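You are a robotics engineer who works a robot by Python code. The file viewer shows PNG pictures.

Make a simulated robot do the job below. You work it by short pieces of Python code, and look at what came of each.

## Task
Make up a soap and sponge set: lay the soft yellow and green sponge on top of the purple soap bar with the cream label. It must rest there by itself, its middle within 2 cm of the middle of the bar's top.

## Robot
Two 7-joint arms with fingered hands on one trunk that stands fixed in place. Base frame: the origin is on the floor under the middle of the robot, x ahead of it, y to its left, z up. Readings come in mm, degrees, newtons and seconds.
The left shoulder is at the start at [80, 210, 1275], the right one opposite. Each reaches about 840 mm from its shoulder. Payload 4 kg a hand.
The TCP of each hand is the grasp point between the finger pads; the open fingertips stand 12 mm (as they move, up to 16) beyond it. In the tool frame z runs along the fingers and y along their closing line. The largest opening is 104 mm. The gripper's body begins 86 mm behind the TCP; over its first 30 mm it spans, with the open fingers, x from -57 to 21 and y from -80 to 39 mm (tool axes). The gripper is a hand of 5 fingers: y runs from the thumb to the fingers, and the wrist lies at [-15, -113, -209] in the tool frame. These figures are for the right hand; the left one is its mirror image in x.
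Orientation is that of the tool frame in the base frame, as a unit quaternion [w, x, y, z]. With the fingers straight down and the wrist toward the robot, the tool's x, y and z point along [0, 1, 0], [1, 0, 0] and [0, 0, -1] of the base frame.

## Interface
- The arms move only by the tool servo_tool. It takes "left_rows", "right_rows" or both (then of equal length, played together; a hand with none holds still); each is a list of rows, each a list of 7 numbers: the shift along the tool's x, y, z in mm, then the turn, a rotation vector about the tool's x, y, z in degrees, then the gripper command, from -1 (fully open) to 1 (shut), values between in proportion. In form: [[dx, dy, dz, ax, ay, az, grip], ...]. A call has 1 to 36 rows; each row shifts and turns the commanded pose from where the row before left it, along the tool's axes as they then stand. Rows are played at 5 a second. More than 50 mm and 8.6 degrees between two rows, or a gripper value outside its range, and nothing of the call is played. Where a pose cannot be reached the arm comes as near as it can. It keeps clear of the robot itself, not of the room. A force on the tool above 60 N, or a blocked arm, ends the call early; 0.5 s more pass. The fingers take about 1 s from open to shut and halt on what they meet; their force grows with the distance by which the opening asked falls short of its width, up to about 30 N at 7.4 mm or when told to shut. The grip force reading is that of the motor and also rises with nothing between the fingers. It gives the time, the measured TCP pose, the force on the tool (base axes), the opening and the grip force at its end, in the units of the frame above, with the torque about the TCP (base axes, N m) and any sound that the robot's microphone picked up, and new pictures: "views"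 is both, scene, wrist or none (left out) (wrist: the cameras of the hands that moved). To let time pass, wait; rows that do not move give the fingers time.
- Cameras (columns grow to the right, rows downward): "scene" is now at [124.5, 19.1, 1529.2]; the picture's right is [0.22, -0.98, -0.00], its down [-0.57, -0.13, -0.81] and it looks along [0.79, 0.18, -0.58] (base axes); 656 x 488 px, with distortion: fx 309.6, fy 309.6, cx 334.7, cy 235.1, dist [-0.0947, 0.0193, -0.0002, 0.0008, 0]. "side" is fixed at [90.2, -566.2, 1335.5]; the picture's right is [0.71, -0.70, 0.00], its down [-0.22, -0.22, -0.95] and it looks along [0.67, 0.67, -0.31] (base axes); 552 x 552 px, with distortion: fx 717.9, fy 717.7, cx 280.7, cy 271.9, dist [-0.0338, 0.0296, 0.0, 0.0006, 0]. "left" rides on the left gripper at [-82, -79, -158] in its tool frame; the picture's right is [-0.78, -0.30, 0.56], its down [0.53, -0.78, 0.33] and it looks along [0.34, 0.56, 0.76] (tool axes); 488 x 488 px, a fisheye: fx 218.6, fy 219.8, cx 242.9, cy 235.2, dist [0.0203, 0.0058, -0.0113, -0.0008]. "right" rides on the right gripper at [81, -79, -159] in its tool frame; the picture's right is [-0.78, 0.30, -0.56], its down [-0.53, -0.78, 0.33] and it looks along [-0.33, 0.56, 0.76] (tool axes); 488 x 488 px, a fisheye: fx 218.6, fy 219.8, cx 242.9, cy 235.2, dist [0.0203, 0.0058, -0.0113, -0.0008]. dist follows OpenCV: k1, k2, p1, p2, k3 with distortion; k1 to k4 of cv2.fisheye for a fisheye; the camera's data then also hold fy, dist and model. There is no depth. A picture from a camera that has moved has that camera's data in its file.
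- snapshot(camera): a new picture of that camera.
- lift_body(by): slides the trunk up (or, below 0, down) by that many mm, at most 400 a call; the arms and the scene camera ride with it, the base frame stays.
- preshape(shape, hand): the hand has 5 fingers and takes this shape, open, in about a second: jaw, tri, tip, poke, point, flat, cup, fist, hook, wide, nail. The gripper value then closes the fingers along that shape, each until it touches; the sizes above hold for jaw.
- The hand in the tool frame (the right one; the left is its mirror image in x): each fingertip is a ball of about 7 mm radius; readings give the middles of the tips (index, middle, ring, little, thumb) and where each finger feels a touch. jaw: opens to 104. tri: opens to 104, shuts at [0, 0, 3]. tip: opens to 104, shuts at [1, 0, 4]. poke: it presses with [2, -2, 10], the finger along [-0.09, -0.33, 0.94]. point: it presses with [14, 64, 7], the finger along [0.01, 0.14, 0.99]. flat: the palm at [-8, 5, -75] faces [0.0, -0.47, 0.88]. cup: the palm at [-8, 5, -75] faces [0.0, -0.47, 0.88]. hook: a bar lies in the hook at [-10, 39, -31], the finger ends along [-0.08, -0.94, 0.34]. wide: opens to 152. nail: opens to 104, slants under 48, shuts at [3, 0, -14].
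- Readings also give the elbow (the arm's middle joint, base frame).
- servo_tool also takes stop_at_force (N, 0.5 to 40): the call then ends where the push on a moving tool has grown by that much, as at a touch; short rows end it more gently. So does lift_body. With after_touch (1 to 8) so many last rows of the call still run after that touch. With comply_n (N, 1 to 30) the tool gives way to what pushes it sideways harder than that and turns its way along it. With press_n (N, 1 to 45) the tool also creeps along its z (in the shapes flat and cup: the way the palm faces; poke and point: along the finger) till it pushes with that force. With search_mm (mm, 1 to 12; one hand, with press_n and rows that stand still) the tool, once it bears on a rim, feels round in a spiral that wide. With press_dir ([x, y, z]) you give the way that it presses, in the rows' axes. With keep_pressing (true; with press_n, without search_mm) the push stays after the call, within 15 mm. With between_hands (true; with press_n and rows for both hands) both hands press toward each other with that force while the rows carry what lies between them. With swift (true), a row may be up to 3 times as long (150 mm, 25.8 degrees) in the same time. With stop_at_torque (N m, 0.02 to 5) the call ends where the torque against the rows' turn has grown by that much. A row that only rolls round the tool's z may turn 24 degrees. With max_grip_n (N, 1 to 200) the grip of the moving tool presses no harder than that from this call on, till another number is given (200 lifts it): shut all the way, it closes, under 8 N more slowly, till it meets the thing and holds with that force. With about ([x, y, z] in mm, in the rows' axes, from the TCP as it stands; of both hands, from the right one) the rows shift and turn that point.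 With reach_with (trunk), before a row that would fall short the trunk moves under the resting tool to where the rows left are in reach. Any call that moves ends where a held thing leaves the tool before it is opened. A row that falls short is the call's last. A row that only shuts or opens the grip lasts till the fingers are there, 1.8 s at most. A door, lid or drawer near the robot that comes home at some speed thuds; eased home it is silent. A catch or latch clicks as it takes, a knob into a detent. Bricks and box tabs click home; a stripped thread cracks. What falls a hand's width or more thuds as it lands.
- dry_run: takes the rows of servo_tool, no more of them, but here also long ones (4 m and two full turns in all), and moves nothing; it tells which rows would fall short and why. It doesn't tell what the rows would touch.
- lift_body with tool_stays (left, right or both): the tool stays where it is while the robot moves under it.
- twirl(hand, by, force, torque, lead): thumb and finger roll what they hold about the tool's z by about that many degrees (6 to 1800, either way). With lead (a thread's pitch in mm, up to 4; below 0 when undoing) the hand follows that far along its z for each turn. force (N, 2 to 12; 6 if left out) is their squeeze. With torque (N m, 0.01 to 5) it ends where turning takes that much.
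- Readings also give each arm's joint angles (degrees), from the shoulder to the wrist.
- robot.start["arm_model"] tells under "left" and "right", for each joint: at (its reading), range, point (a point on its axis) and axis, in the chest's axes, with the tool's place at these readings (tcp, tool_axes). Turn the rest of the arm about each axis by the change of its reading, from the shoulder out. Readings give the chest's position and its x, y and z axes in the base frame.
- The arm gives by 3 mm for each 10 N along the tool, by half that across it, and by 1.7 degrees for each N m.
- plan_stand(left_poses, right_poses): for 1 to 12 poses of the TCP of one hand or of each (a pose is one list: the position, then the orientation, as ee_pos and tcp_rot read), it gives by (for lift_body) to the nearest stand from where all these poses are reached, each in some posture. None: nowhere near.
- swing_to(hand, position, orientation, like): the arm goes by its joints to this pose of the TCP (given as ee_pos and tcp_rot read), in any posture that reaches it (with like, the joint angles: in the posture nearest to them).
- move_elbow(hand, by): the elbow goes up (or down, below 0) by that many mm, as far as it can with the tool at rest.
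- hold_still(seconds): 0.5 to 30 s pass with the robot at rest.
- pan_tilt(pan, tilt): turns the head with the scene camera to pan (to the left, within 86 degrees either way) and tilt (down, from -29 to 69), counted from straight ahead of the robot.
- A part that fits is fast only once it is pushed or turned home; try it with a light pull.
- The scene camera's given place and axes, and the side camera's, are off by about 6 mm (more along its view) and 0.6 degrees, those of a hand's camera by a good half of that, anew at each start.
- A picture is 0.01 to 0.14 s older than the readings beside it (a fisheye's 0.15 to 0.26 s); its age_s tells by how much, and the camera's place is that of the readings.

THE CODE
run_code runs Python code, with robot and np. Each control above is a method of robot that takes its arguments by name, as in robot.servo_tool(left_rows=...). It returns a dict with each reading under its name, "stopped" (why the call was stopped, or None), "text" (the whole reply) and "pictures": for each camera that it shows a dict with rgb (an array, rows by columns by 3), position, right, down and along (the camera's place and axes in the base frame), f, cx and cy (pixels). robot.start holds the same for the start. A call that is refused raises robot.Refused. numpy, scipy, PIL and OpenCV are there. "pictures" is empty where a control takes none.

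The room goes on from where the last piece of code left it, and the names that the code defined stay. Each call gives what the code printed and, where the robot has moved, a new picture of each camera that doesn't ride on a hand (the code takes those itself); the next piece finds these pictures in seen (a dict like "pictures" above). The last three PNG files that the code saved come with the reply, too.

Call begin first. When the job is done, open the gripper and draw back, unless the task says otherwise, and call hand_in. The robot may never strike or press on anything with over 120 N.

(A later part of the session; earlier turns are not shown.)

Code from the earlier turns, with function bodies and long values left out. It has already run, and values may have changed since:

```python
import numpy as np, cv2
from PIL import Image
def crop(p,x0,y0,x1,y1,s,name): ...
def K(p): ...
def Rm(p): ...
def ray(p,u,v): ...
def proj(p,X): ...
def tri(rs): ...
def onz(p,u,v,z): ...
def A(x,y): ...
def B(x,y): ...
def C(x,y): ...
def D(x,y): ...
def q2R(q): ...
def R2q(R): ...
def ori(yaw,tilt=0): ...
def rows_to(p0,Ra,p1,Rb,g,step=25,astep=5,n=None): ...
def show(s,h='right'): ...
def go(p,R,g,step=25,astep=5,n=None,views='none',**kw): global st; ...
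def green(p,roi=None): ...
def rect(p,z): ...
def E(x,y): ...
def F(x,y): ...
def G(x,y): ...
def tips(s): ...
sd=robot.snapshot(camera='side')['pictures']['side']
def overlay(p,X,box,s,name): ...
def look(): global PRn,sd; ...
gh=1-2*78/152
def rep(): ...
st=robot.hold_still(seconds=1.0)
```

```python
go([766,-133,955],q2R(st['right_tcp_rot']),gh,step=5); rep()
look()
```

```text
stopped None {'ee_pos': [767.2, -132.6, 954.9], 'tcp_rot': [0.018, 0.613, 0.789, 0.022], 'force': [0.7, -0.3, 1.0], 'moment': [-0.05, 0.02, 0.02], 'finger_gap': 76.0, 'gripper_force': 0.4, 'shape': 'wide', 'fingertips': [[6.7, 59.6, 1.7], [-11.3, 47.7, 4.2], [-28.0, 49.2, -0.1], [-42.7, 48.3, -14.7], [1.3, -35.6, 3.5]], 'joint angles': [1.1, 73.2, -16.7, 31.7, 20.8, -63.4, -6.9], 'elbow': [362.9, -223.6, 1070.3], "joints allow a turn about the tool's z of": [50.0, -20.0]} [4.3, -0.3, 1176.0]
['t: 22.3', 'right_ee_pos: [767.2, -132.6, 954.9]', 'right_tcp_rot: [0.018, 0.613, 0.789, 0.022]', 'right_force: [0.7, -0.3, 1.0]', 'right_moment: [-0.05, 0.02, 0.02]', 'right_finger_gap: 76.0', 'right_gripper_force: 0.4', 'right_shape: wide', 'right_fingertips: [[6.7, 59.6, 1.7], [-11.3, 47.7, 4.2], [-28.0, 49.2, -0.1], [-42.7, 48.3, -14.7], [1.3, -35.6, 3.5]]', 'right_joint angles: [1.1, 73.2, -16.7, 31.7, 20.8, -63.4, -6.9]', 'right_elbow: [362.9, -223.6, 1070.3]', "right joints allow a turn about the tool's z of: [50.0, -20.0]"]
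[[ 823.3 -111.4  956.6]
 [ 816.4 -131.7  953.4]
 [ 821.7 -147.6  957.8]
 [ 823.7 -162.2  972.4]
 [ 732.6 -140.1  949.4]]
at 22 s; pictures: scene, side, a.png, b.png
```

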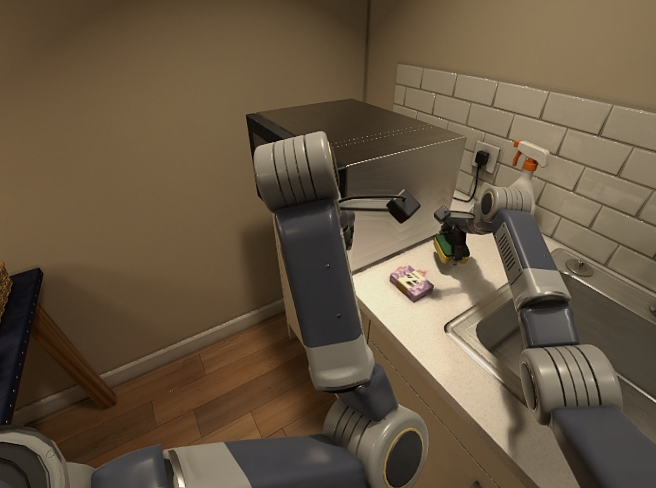

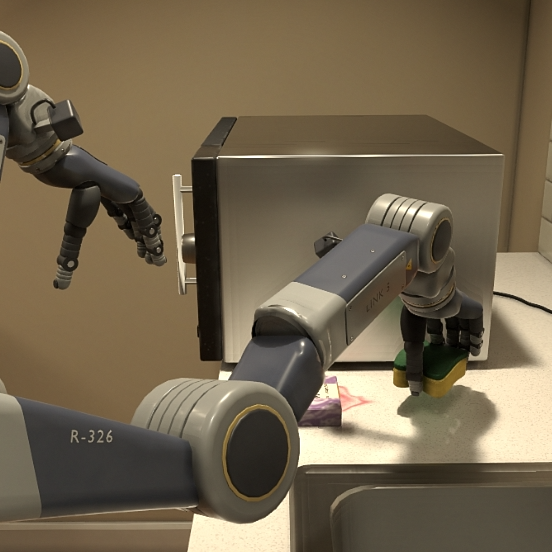

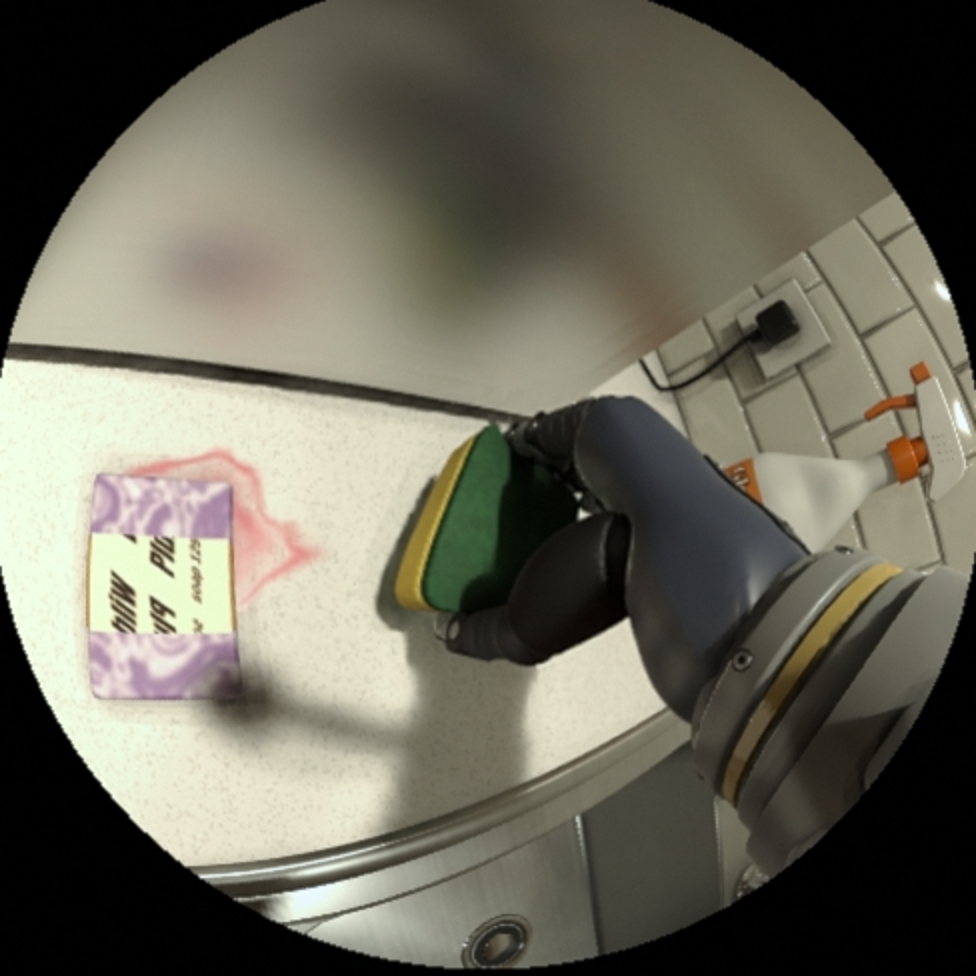

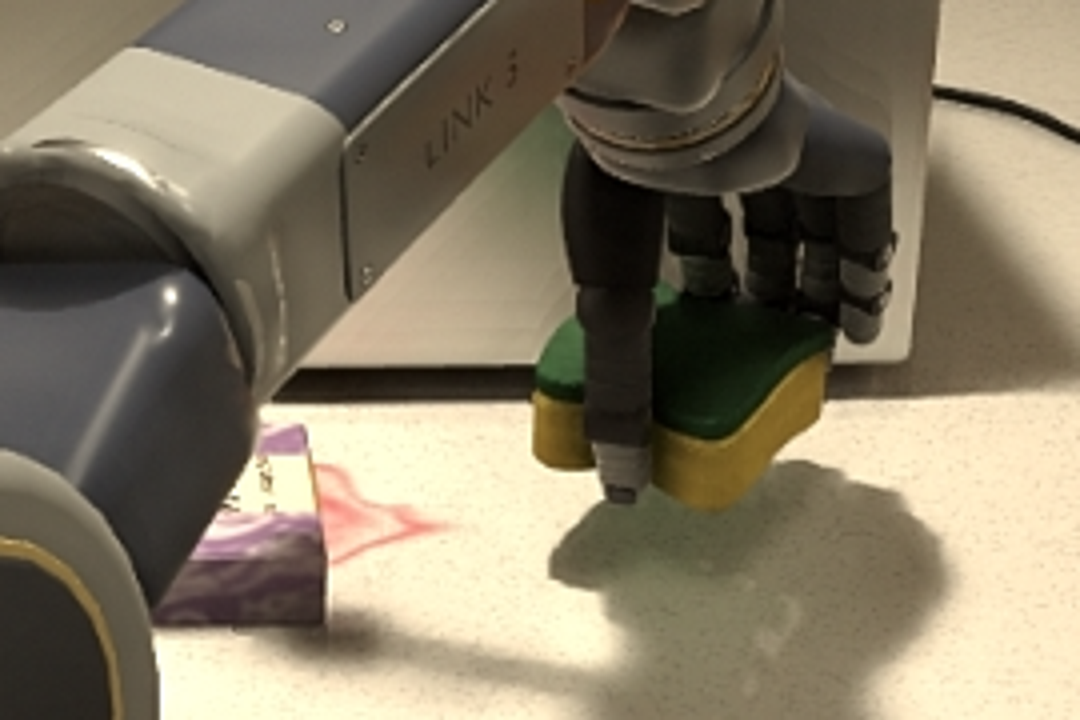

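```python
for z in (927,930):
    cs=np.array([onz(PRn,(x+.5)/2-.5,(y+.5)/2-.5,z) for x,y in [(95,473),(232,481),(241,698),(91,697)]]);print(cs,cs.mean(0))
Rp=ori(45,3)
rows=rows_to(st['right_ee_pos'],q2R(st['right_tcp_rot']),[663,-42,978],Rp,gh)
print(robot.dry_run(right_rows=rows)['text'])
go([750,-128,980],ori(17,3),gh,step=7)
go([663,-42,978],Rp,gh,step=8,astep=2.5); rep()
look()
```

```text
[[677.4   8.6 927. ]
 [720.8 -33.2 927. ]
 [658.9 -94.4 927. ]
 [617.  -51.5 927. ]] [668.5 -42.6 927. ]
[[677.2   7.3 930. ]
 [719.9 -33.9 930. ]
 [659.  -94.1 930. ]
 [617.7 -51.9 930. ]] [668.4 -43.1 930. ]
every row is in reach
right fingertips at the last pose, as now bent (base frame): [[701.0, 5.0, 979.0], [705.0, -16.0, 976.0], [717.0, -27.0, 980.0], [726.0, -39.0, 995.0], [637.0, -67.0, 973.0]]
stopped None {'ee_pos': [749.8, -126.9, 980.5], 'tcp_rot': [0.013, 0.596, 0.803, 0.021], 'force': [0.4, -1.1, 0.4], 'moment': [0.05, 0.02, -0.01], 'finger_gap': 76.0, 'gripper_force': 0.5, 'shape': 'wide', 'fingertips': [[6.7, 59.6, 1.7], [-11.3, 47.7, 4.2], [-28.0, 49.2, -0.1], [-42.7, 48.3, -14.7], [1.3, -35.6, 3.5]], 'joint angles': [1.9, 72.5, -16.2, 38.7, 22.1, -69.9, -8.0], 'elbow': [359.2, -226.0, 1066.9], "joints allow a turn about the tool's z of": [70.0, -30.0]} [4.3, -0.3, 1176.0]
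stopped None {'ee_pos': [661.8, -42.7, 976.0], 'tcp_rot': [0.01, 0.382, 0.924, 0.024], 'force': [0.7, 0.6, 0.2], 'moment': [0.0, 0.01, 0.04], 'finger_gap': 76.0, 'gripper_force': 1.1, 'shape': 'wide', 'fingertips': [[6.7, 59.6, 1.7], [-11.3, 47.7, 4.2], [-28.0, 49.2, -0.1], [-42.7, 48.3, -14.7], [1.3, -35.6, 3.5]], 'joint angles': [-0.2, 62.7, -16.0, 57.9, 34.8, -82.8, -25.9], 'elbow': [336.9, -215.1, 1021.4], "joints allow a turn about the tool's z of": [120.0, -50.0]} [4.1, -0.1, 1176.0]
['t: 27.5', 'right_ee_pos: [661.8, -42.7, 976.0]', 'right_tcp_rot: [0.01, 0.382, 0.924, 0.024]', 'right_force: [0.7, 0.6, 0.2]', 'right_moment: [0.0, 0.01, 0.04]', 'right_finger_gap: 76.0', 'right_gripper_force: 1.1', 'right_shape: wide', 'right_fingertips: [[6.7, 59.6, 1.7], [-11.3, 47.7, 4.2], [-28.0, 49.2, -0.1], [-42.7, 48.3, -14.7], [1.3, -35.6, 3.5]]', 'right_joint angles: [-0.2, 62.7, -16.0, 57.9, 34.8, -82.8, -25.9]', 'right_elbow: [336.9, -215.1, 1021.4]', "right joints allow a turn about the tool's z of: [120.0, -50.0]"]
[[699.1   4.2 977.4]
 [703.6 -16.8 974.3]
 [716.3 -27.7 978.7]
 [725.6 -39.2 993.2]
 [635.9 -66.8 970.7]]
at 27 s; pictures: scene, side, a.png, b.png
```

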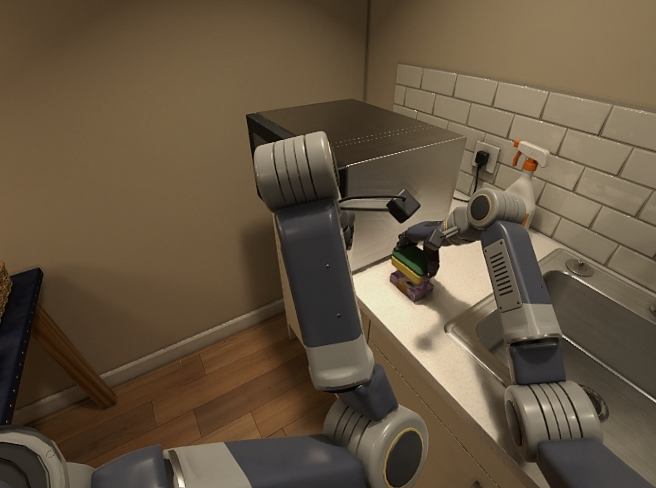

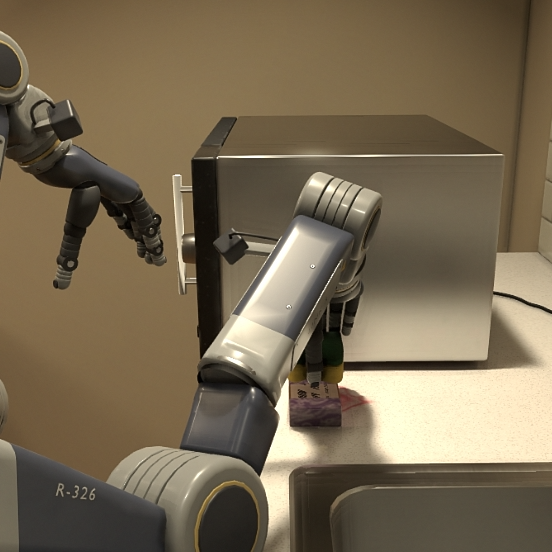

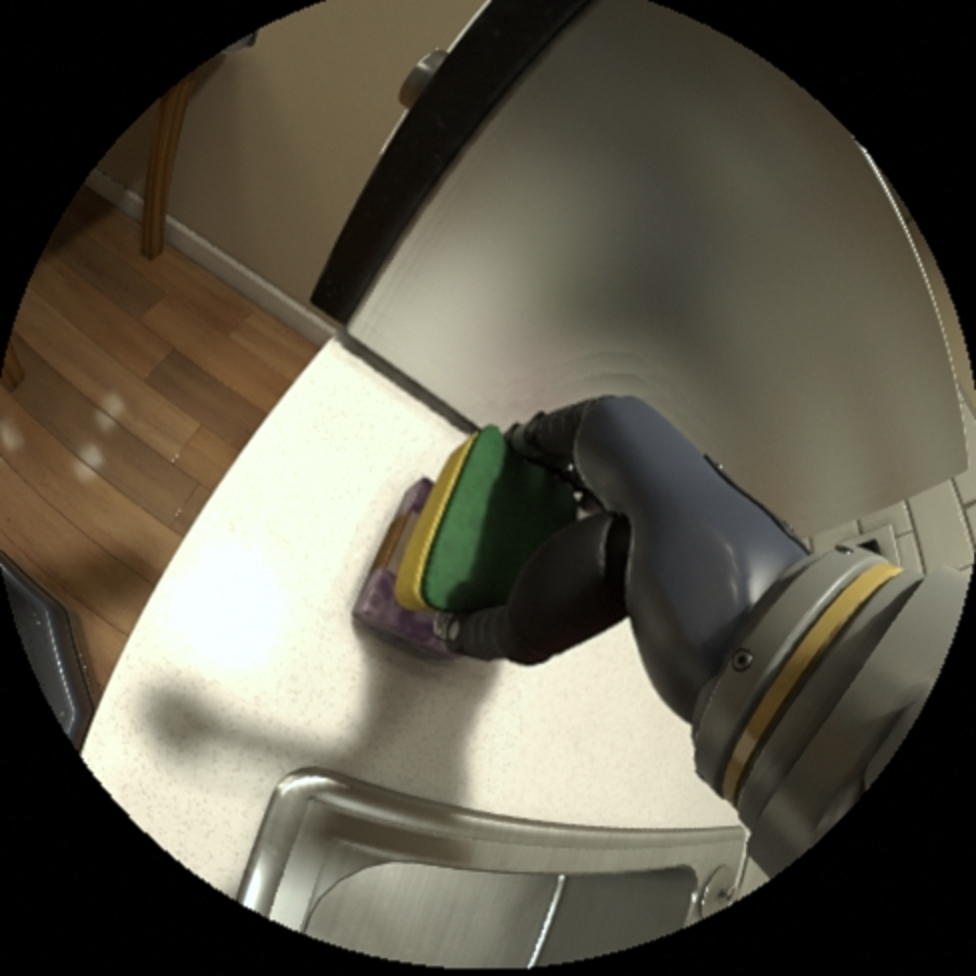

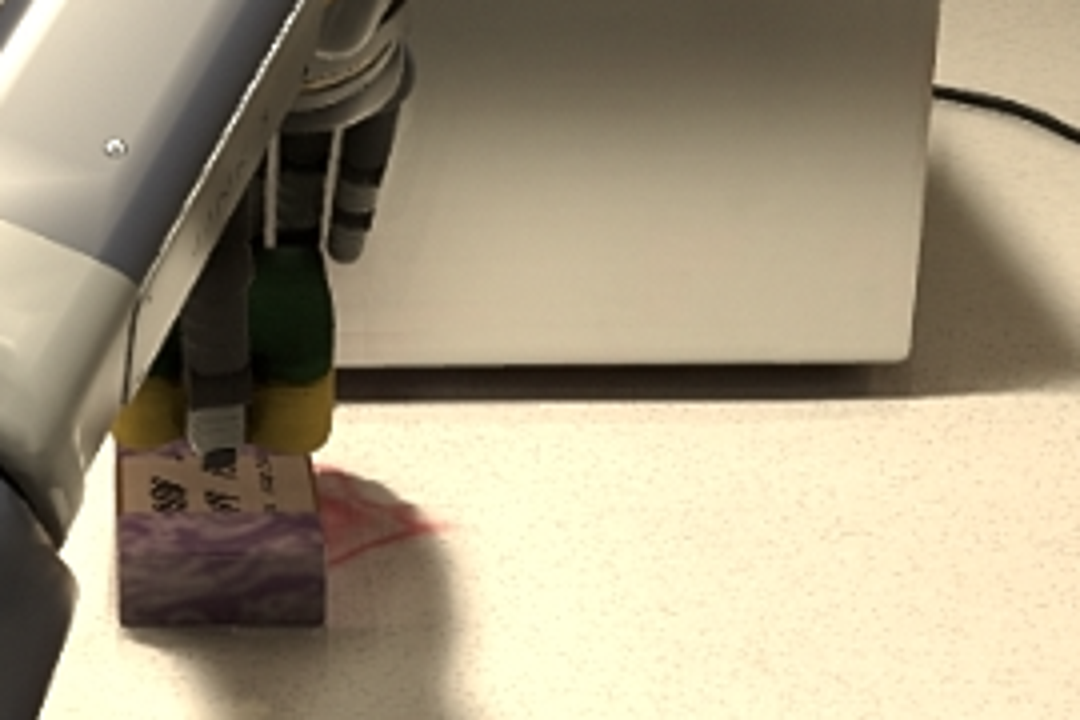

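```python
go([663,-42,956],Rp,gh,step=4,stop_at_force=2.5); rep()
look()
sc=robot.snapshot(camera='scene')['pictures']['scene']; lf=robot.snapshot(camera='left')['pictures']['left']
def cr(p,box,s,g=0.7):
    x0,y0,x1,y1=box
    im=cv2.resize(p['rgb'][y0:y1,x0:x1],None,fx=s,fy=s,interpolation=cv2.INTER_CUBIC)
    return (255*(im/255.)**g).astype(np.uint8)
u,v=proj(lf,[669,-42,940])[0].astype(int)
Image.fromarray(np.hstack([cr(sc,(375,235,455,315),8),cr(lf,(u-40,v-40,u+40,v+40),8)])).save('c.png')
Image.fromarray(cr(sd,(265,330,365,440),8)).save('b.png')
```

```text
stopped None {'ee_pos': [664.2, -43.4, 955.3], 'tcp_rot': [0.009, 0.383, 0.923, 0.024], 'force': [-1.1, -0.4, -0.4], 'moment': [0.03, 0.03, -0.04], 'finger_gap': 76.0, 'gripper_force': 0.6, 'shape': 'wide', 'fingertips': [[6.7, 59.6, 1.7], [-11.3, 47.7, 4.2], [-28.0, 49.2, -0.1], [-42.7, 48.3, -14.7], [1.3, -35.6, 3.5]], 'joint angles': [-0.1, 60.9, -16.0, 57.0, 34.6, -80.4, -27.1], 'elbow': [332.1, -214.2, 1012.8], "joints allow a turn about the tool's z of": [120.0, -40.0]} [4.1, -0.1, 1176.0]
['t: 29.2', 'right_ee_pos: [664.2, -43.4, 955.3]', 'right_tcp_rot: [0.009, 0.383, 0.923, 0.024]', 'right_force: [-1.1, -0.4, -0.4]', 'right_moment: [0.03, 0.03, -0.04]', 'right_finger_gap: 76.0', 'right_gripper_force: 0.6', 'right_shape: wide', 'right_fingertips: [[6.7, 59.6, 1.7], [-11.3, 47.7, 4.2], [-28.0, 49.2, -0.1], [-42.7, 48.3, -14.7], [1.3, -35.6, 3.5]]', 'right_joint angles: [-0.1, 60.9, -16.0, 57.0, 34.6, -80.4, -27.1]', 'right_elbow: [332.1, -214.2, 1012.8]', "right joints allow a turn about the tool's z of: [120.0, -40.0]"]
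[[701.7   3.4 956.7]
 [706.1 -17.6 953.5]
 [718.8 -28.5 957.9]
 [728.  -40.1 972.4]
 [638.2 -67.5 950. ]]
at 29 s; pictures: scene, side, a.png, c.png, b.png
```

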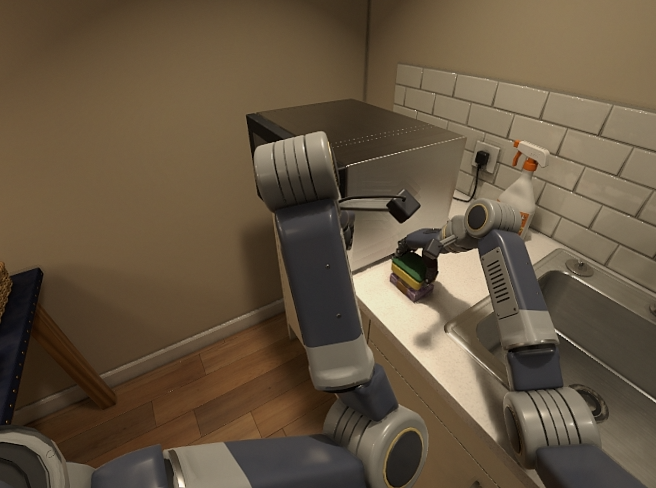

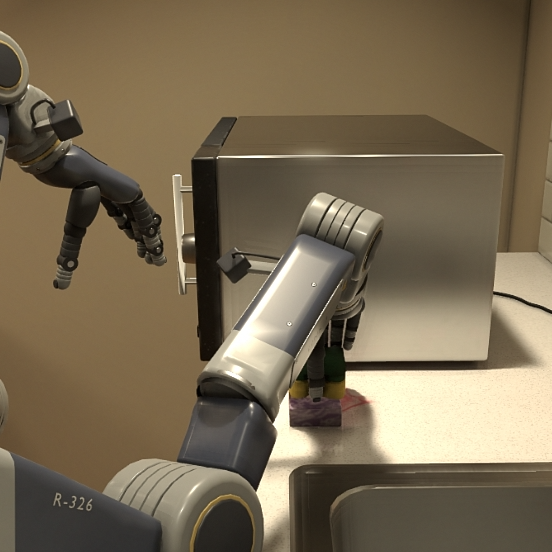

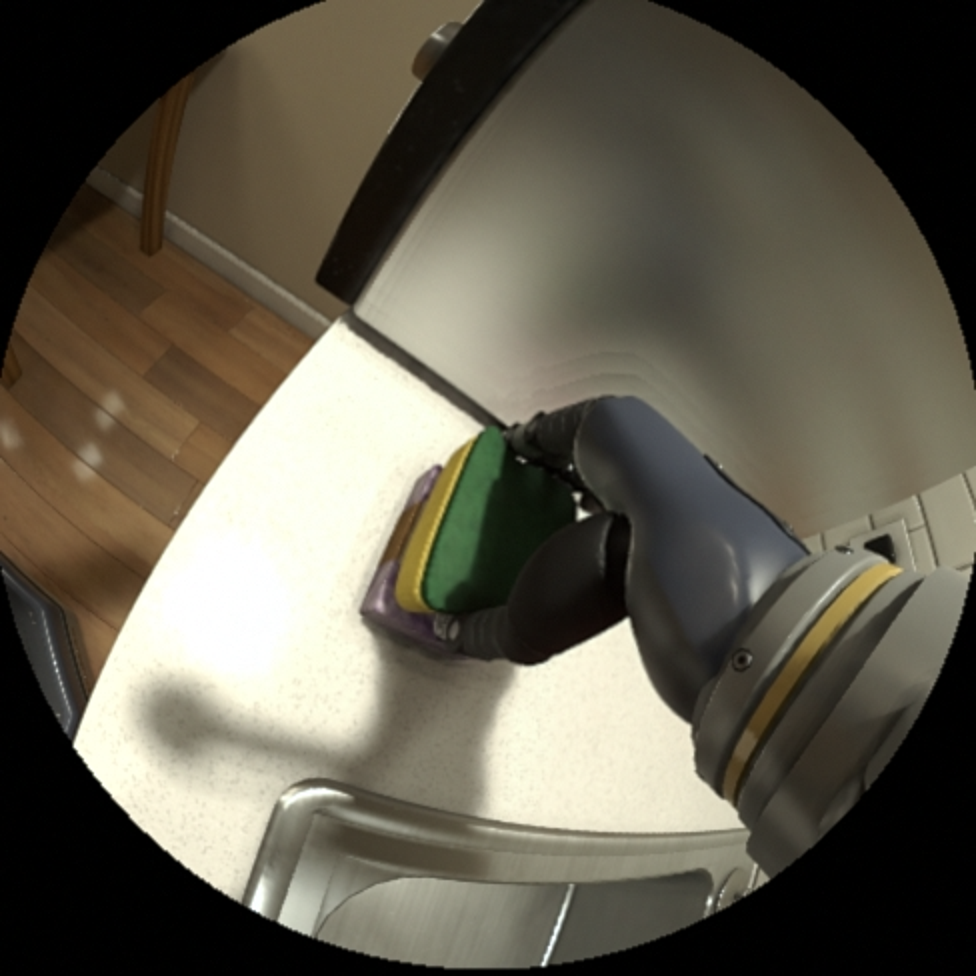

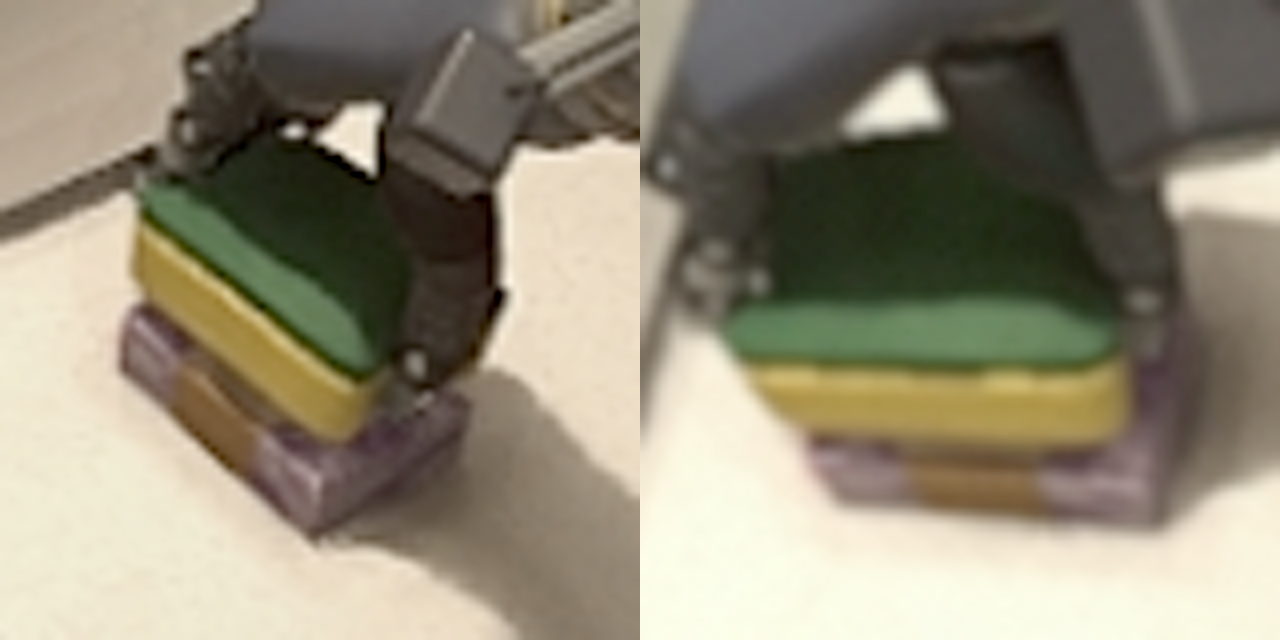

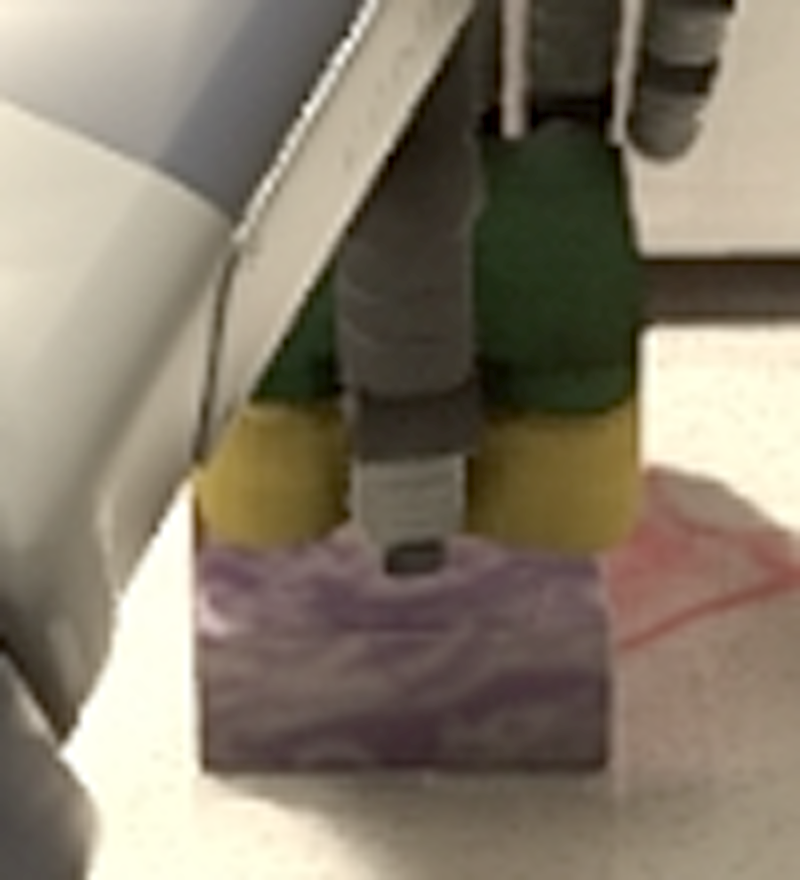

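```python
go([658,-46.5,955],Rp,gh,step=3)
go([658,-46.5,947],Rp,gh,step=2,stop_at_force=2); rep()
def look2():
    global sc,lf
    look()
    sc=robot.snapshot(camera='scene')['pictures']['scene']; lf=robot.snapshot(camera='left')['pictures']['left']
    u,v=proj(lf,[669,-42,940])[0].astype(int)
    Image.fromarray(np.hstack([cr(sc,(375,235,455,315),8),cr(lf,(u-40,v-40,u+40,v+40),8)])).save('c.png')
    Image.fromarray(cr(sd,(265,330,365,440),8)).save('b.png')
look2()
```

```text
stopped None {'ee_pos': [658.8, -46.7, 956.6], 'tcp_rot': [0.015, 0.383, 0.923, 0.023], 'force': [0.6, -0.1, 0.1], 'moment': [0.0, -0.01, 0.01], 'finger_gap': 76.0, 'gripper_force': 0.3, 'shape': 'wide', 'fingertips': [[6.7, 59.6, 1.7], [-11.3, 47.7, 4.2], [-28.0, 49.2, -0.1], [-42.7, 48.3, -14.7], [1.3, -35.6, 3.5]], 'joint angles': [0.3, 59.6, -16.3, 59.7, 34.1, -81.2, -26.7], 'elbow': [328.2, -217.2, 1006.2], "joints allow a turn about the tool's z of": [120.0, -50.0]} [4.0, -0.1, 1176.0]
stopped None {'ee_pos': [657.5, -46.9, 947.0], 'tcp_rot': [0.009, 0.379, 0.925, 0.025], 'force': [0.0, 0.8, 1.0], 'moment': [-0.02, 0.0, -0.01], 'finger_gap': 75.9, 'gripper_force': 0.6, 'shape': 'wide', 'fingertips': [[6.7, 59.6, 1.7], [-11.3, 47.7, 4.2], [-28.0, 49.2, -0.1], [-42.7, 48.3, -14.7], [1.3, -35.6, 3.5]], 'touch': [None, None, None, None, [1.4, -33.7, 10.2]], 'joint angles': [0.5, 58.6, -16.0, 59.2, 34.7, -80.6, -27.6], 'elbow': [326.1, -217.6, 1000.2], "joints allow a turn about the tool's z of": [120.0, -50.0]} [3.9, -0.0, 1176.1]
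['t: 31.9', 'right_ee_pos: [657.5, -46.9, 947.0]', 'right_tcp_rot: [0.009, 0.379, 0.925, 0.025]', 'right_force: [0.0, 0.8, 1.0]', 'right_moment: [-0.02, 0.0, -0.01]', 'right_finger_gap: 75.9', 'right_gripper_force: 0.6', 'right_shape: wide', 'right_fingertips: [[6.7, 59.6, 1.7], [-11.3, 47.7, 4.2], [-28.0, 49.2, -0.1], [-42.7, 48.3, -14.7], [1.3, -35.6, 3.5]]', 'right_touch: [-, -, -, -, [1.4, -33.7, 10.2]]', 'right_joint angles: [0.5, 58.6, -16.0, 59.2, 34.7, -80.6, -27.6]', 'right_elbow: [326.1, -217.6, 1000.2]', "right joints allow a turn about the tool's z of: [120.0, -50.0]"]
[[694.5   0.3 948.5]
 [699.1 -20.7 945.3]
 [711.9 -31.5 949.6]
 [721.2 -43.1 964.1]
 [631.8 -71.2 941.6]]
at 32 s; pictures: scene, side, a.png, c.png, b.png
```

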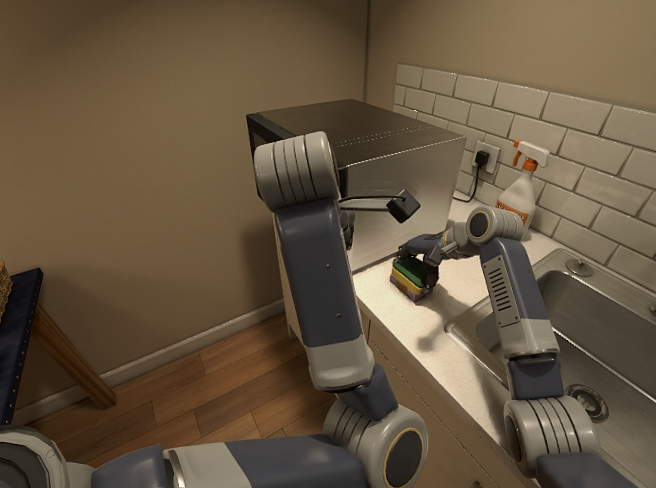

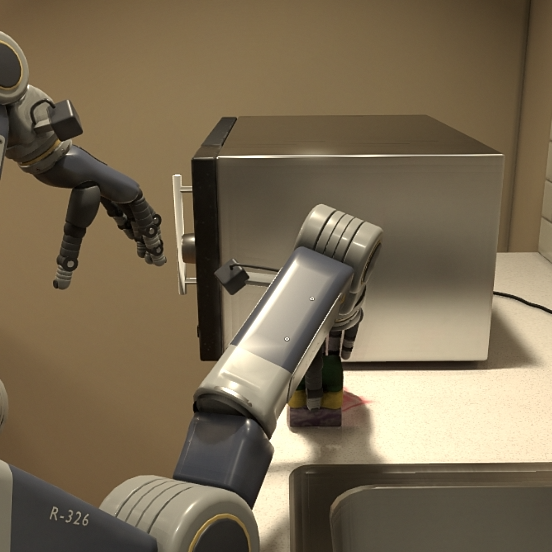

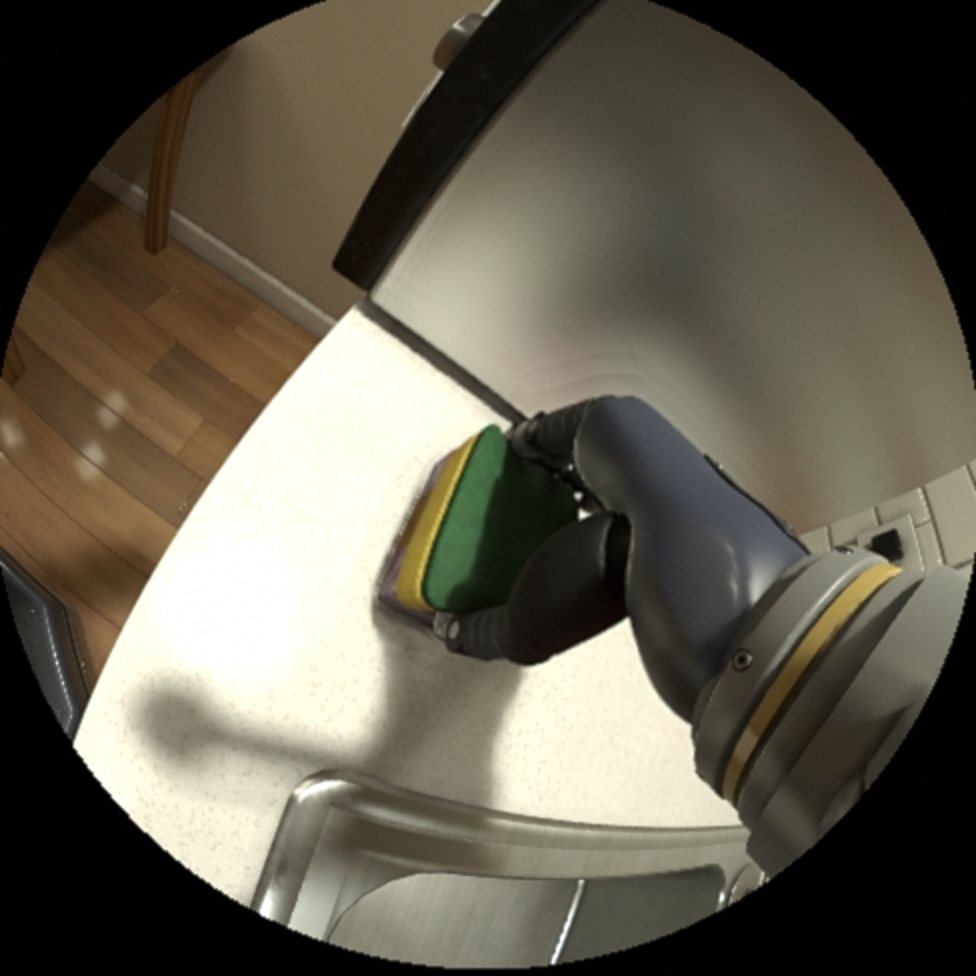

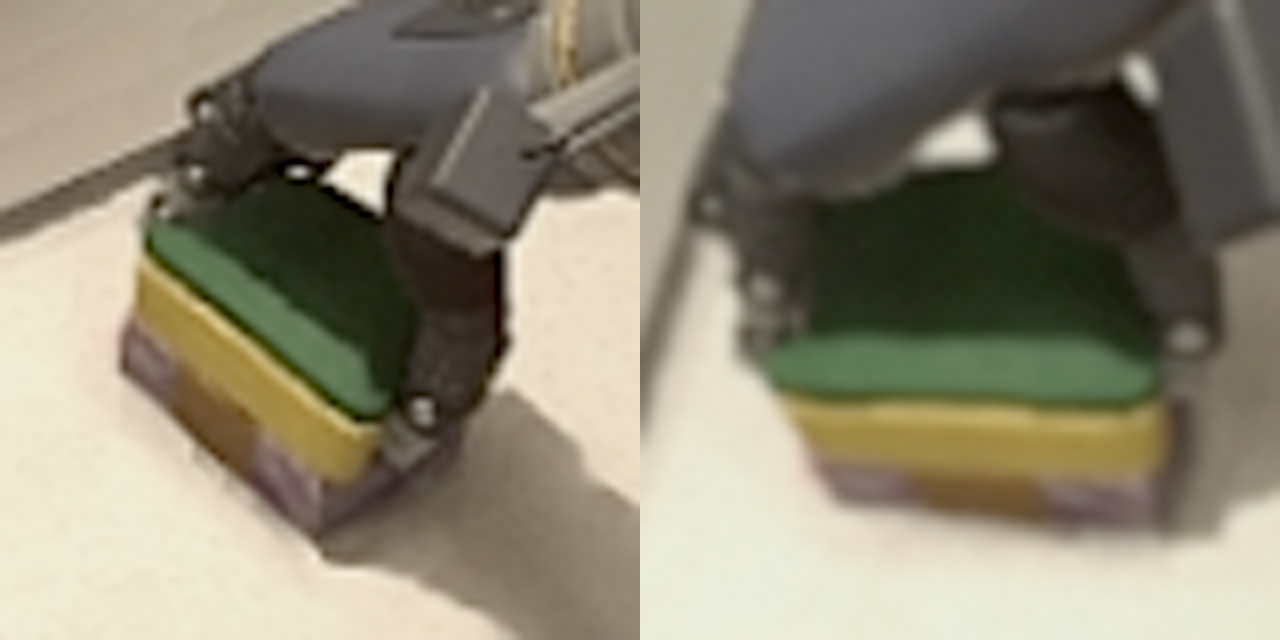

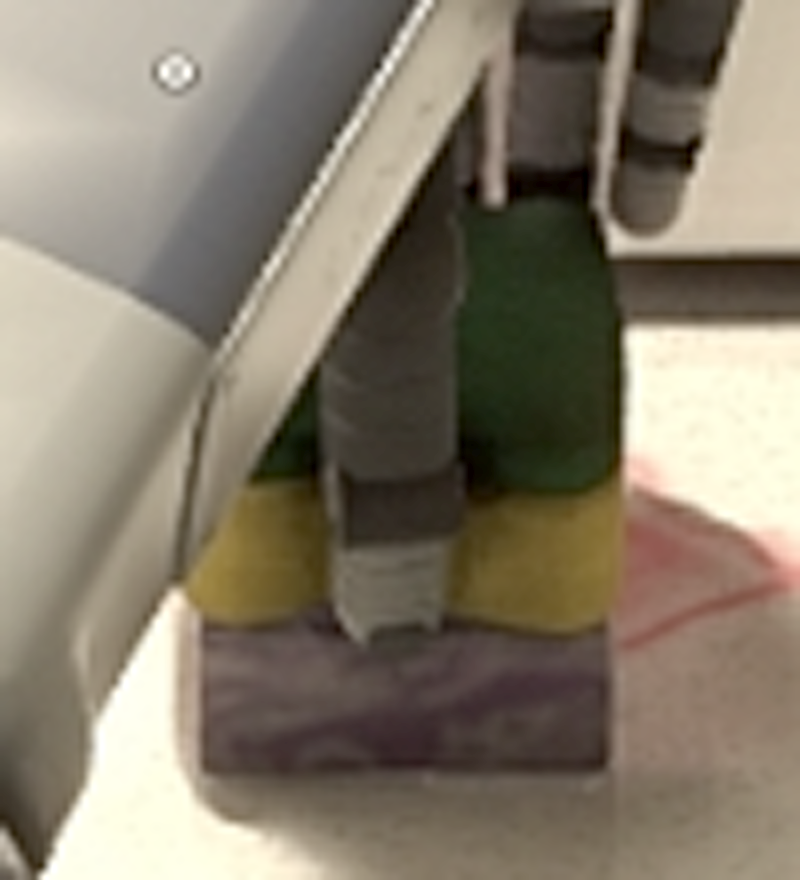

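```python
rows=[[0,0,-1.5,0,0,0,gh]]+[[0,0,0,0,0,0,float(1-2*w/152)] for w in (82,86,90,94,98,102,106,110,114,118,122,122,122)]
st=robot.servo_tool(right_rows=rows,views='none'); print(st['stopped']); rep()
look2()
```

```text
None
['t: 36.7', 'right_ee_pos: [657.7, -47.4, 947.5]', 'right_tcp_rot: [0.008, 0.38, 0.925, 0.025]', 'right_force: [0.7, 0.6, 0.8]', 'right_mean force: [0.11, -0.02, 0.65]', 'right_moment: [0.02, 0.0, -0.01]', 'right_finger_gap: 121.9', 'right_gripper_force: 0.0', 'right_shape: wide', 'right_fingertips: [[5.8, 67.9, -1.7], [-10.9, 68.4, -1.4], [-28.0, 68.2, -4.7], [-43.2, 63.6, -23.0], [0.6, -68.3, -3.6]]', 'right_joint angles: [0.6, 58.7, -16.0, 59.2, 34.7, -80.7, -27.6]', 'right_elbow: [325.0, -218.6, 1002.7]', "right joints allow a turn about the tool's z of: [120.0, -50.0]"]
[[701.2   4.8 952.8]
 [713.4  -6.5 952.4]
 [725.3 -18.8 955.6]
 [732.3 -33.5 973.6]
 [609.2 -95.6 947.5]]
at 37 s; pictures: scene, side, a.png, c.png, b.png
```

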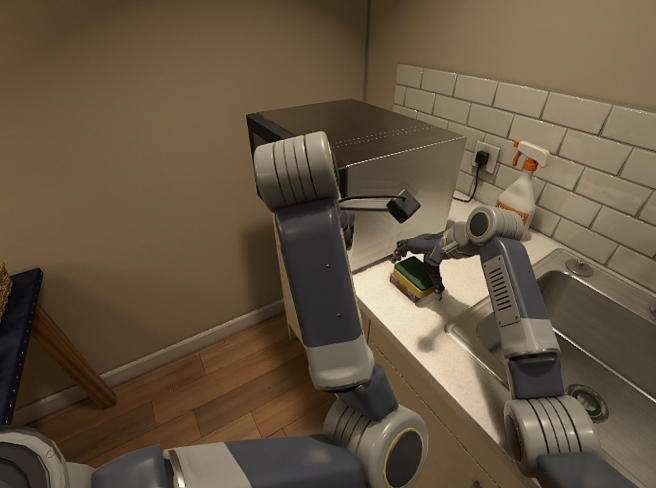

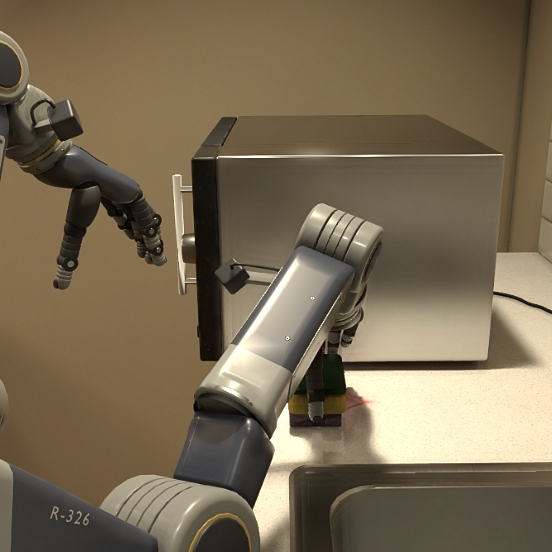

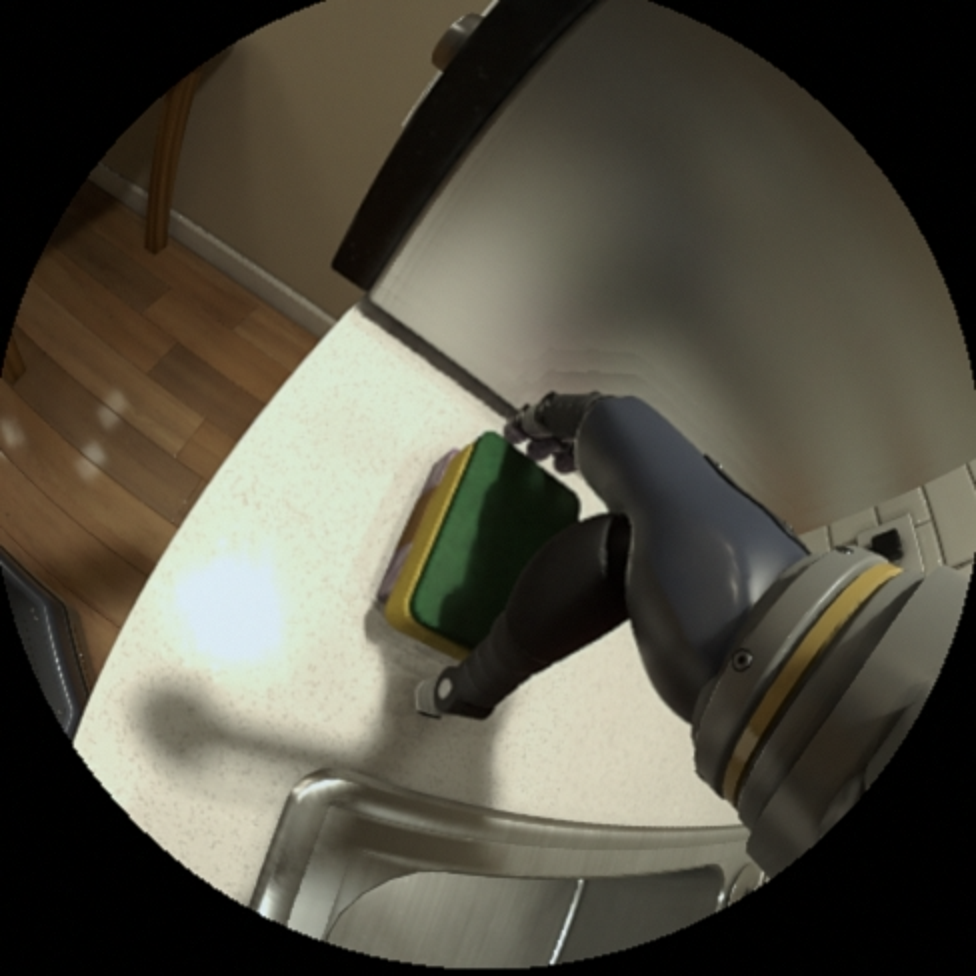

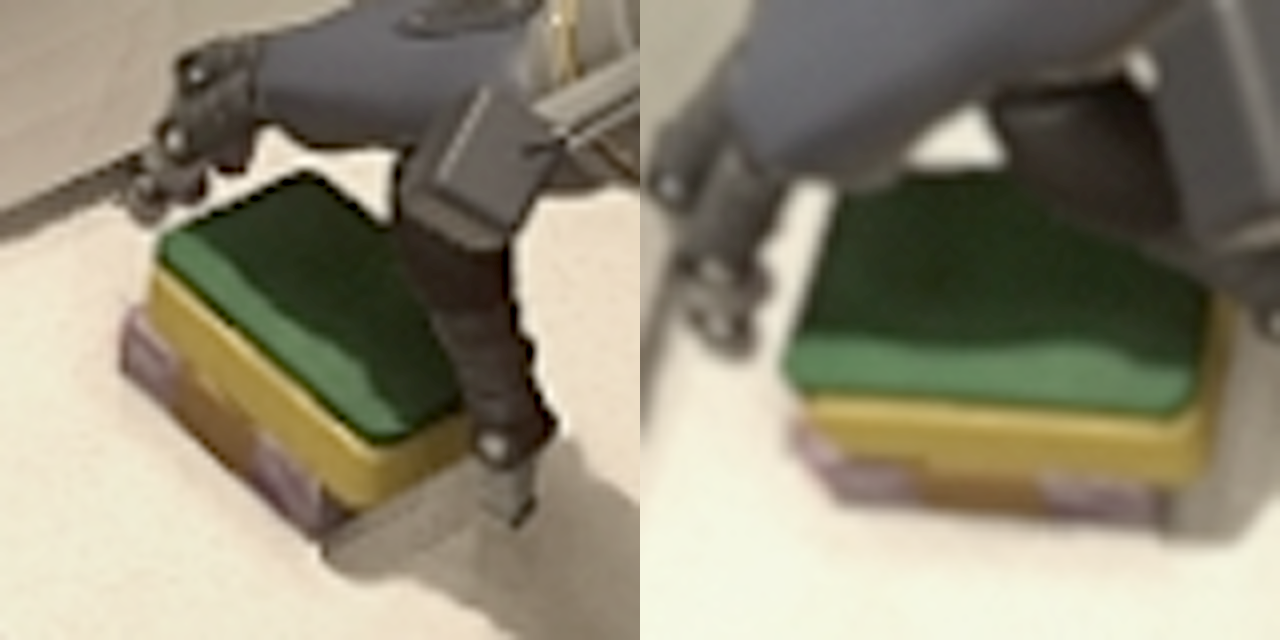

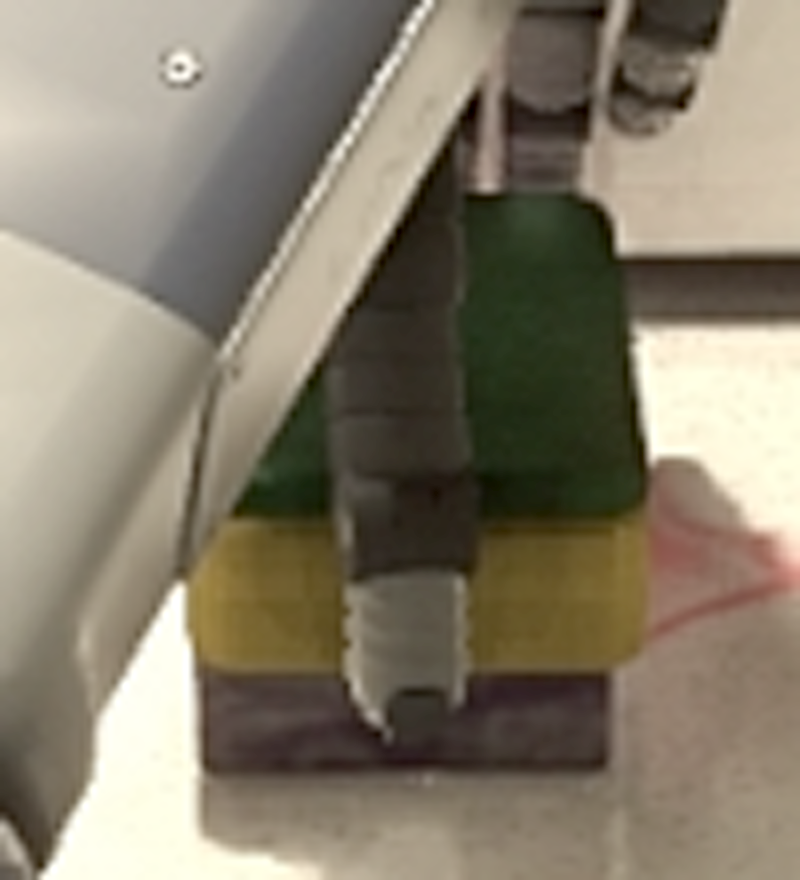

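```python
go_=float(1-2*122/152)
go([658,-47,1010],Rp,go_,step=8)
go([650,-150,1080],ori(20,3),go_,step=15)
look2()
Pm=PRn
for z in (957,960,963):
    for n,p in [('r',PRn),('l',lf),('s',sc)]:
        c,s,a=rect(p,z); print(z,n,np.round(c,1),np.round(s,1),round(a,1))
```

```text
stopped None {'ee_pos': [656.5, -45.4, 1010.5], 'tcp_rot': [0.008, 0.383, 0.923, 0.026], 'force': [-0.2, -0.3, 0.3], 'moment': [0.03, 0.03, -0.01], 'finger_gap': 122.0, 'gripper_force': 0.1, 'shape': 'wide', 'fingertips': [[5.8, 67.9, -1.7], [-10.9, 68.4, -1.4], [-28.0, 68.2, -4.7], [-43.2, 63.6, -23.0], [0.6, -68.3, -3.6]], 'joint angles': [0.7, 66.2, -16.7, 59.2, 36.3, -86.7, -23.5], 'elbow': [347.1, -218.5, 1035.9], "joints allow a turn about the tool's z of": [120.0, -50.0]} [4.0, -0.1, 1175.8]
stopped None {'ee_pos': [651.7, -150.4, 1080.6], 'tcp_rot': [0.018, 0.573, 0.819, 0.02], 'force': [0.7, -0.1, 0.2], 'moment': [0.0, 0.0, 0.01], 'finger_gap': 122.0, 'gripper_force': 0.1, 'shape': 'wide', 'fingertips': [[5.8, 67.9, -1.7], [-10.9, 68.4, -1.4], [-28.0, 68.2, -4.7], [-43.2, 63.6, -23.0], [0.6, -68.3, -3.6]], 'joint angles': [8.2, 69.7, -15.1, 70.2, 25.3, -97.2, -5.1], 'elbow': [350.9, -254.8, 1054.0], "joints allow a turn about the tool's z of": [120.0, -70.0]} [4.0, -0.3, 1175.8]
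957 r [666.3 -48.1] [96.3 64.5] 44.1
957 l [661.6 -52. ] [92.1 62.1] 44.2
957 s [667.1 -47.8] [94.9 64. ] 44.3
960 r [665.  -48.6] [95.2 63.8] 44.1
960 l [659.1 -51.3] [91.1 61.4] 44.2
960 s [663.7 -47.3] [94.3 63.6] 44.3
963 r [663.6 -49.2] [94.2 63.1] 44.1
963 l [656.6 -50.6] [90.2 60.8] 44.2
963 s [660.2 -46.9] [93.7 63.2] 44.3
at 42 s; pictures: scene, side, a.png, c.png, b.png
```

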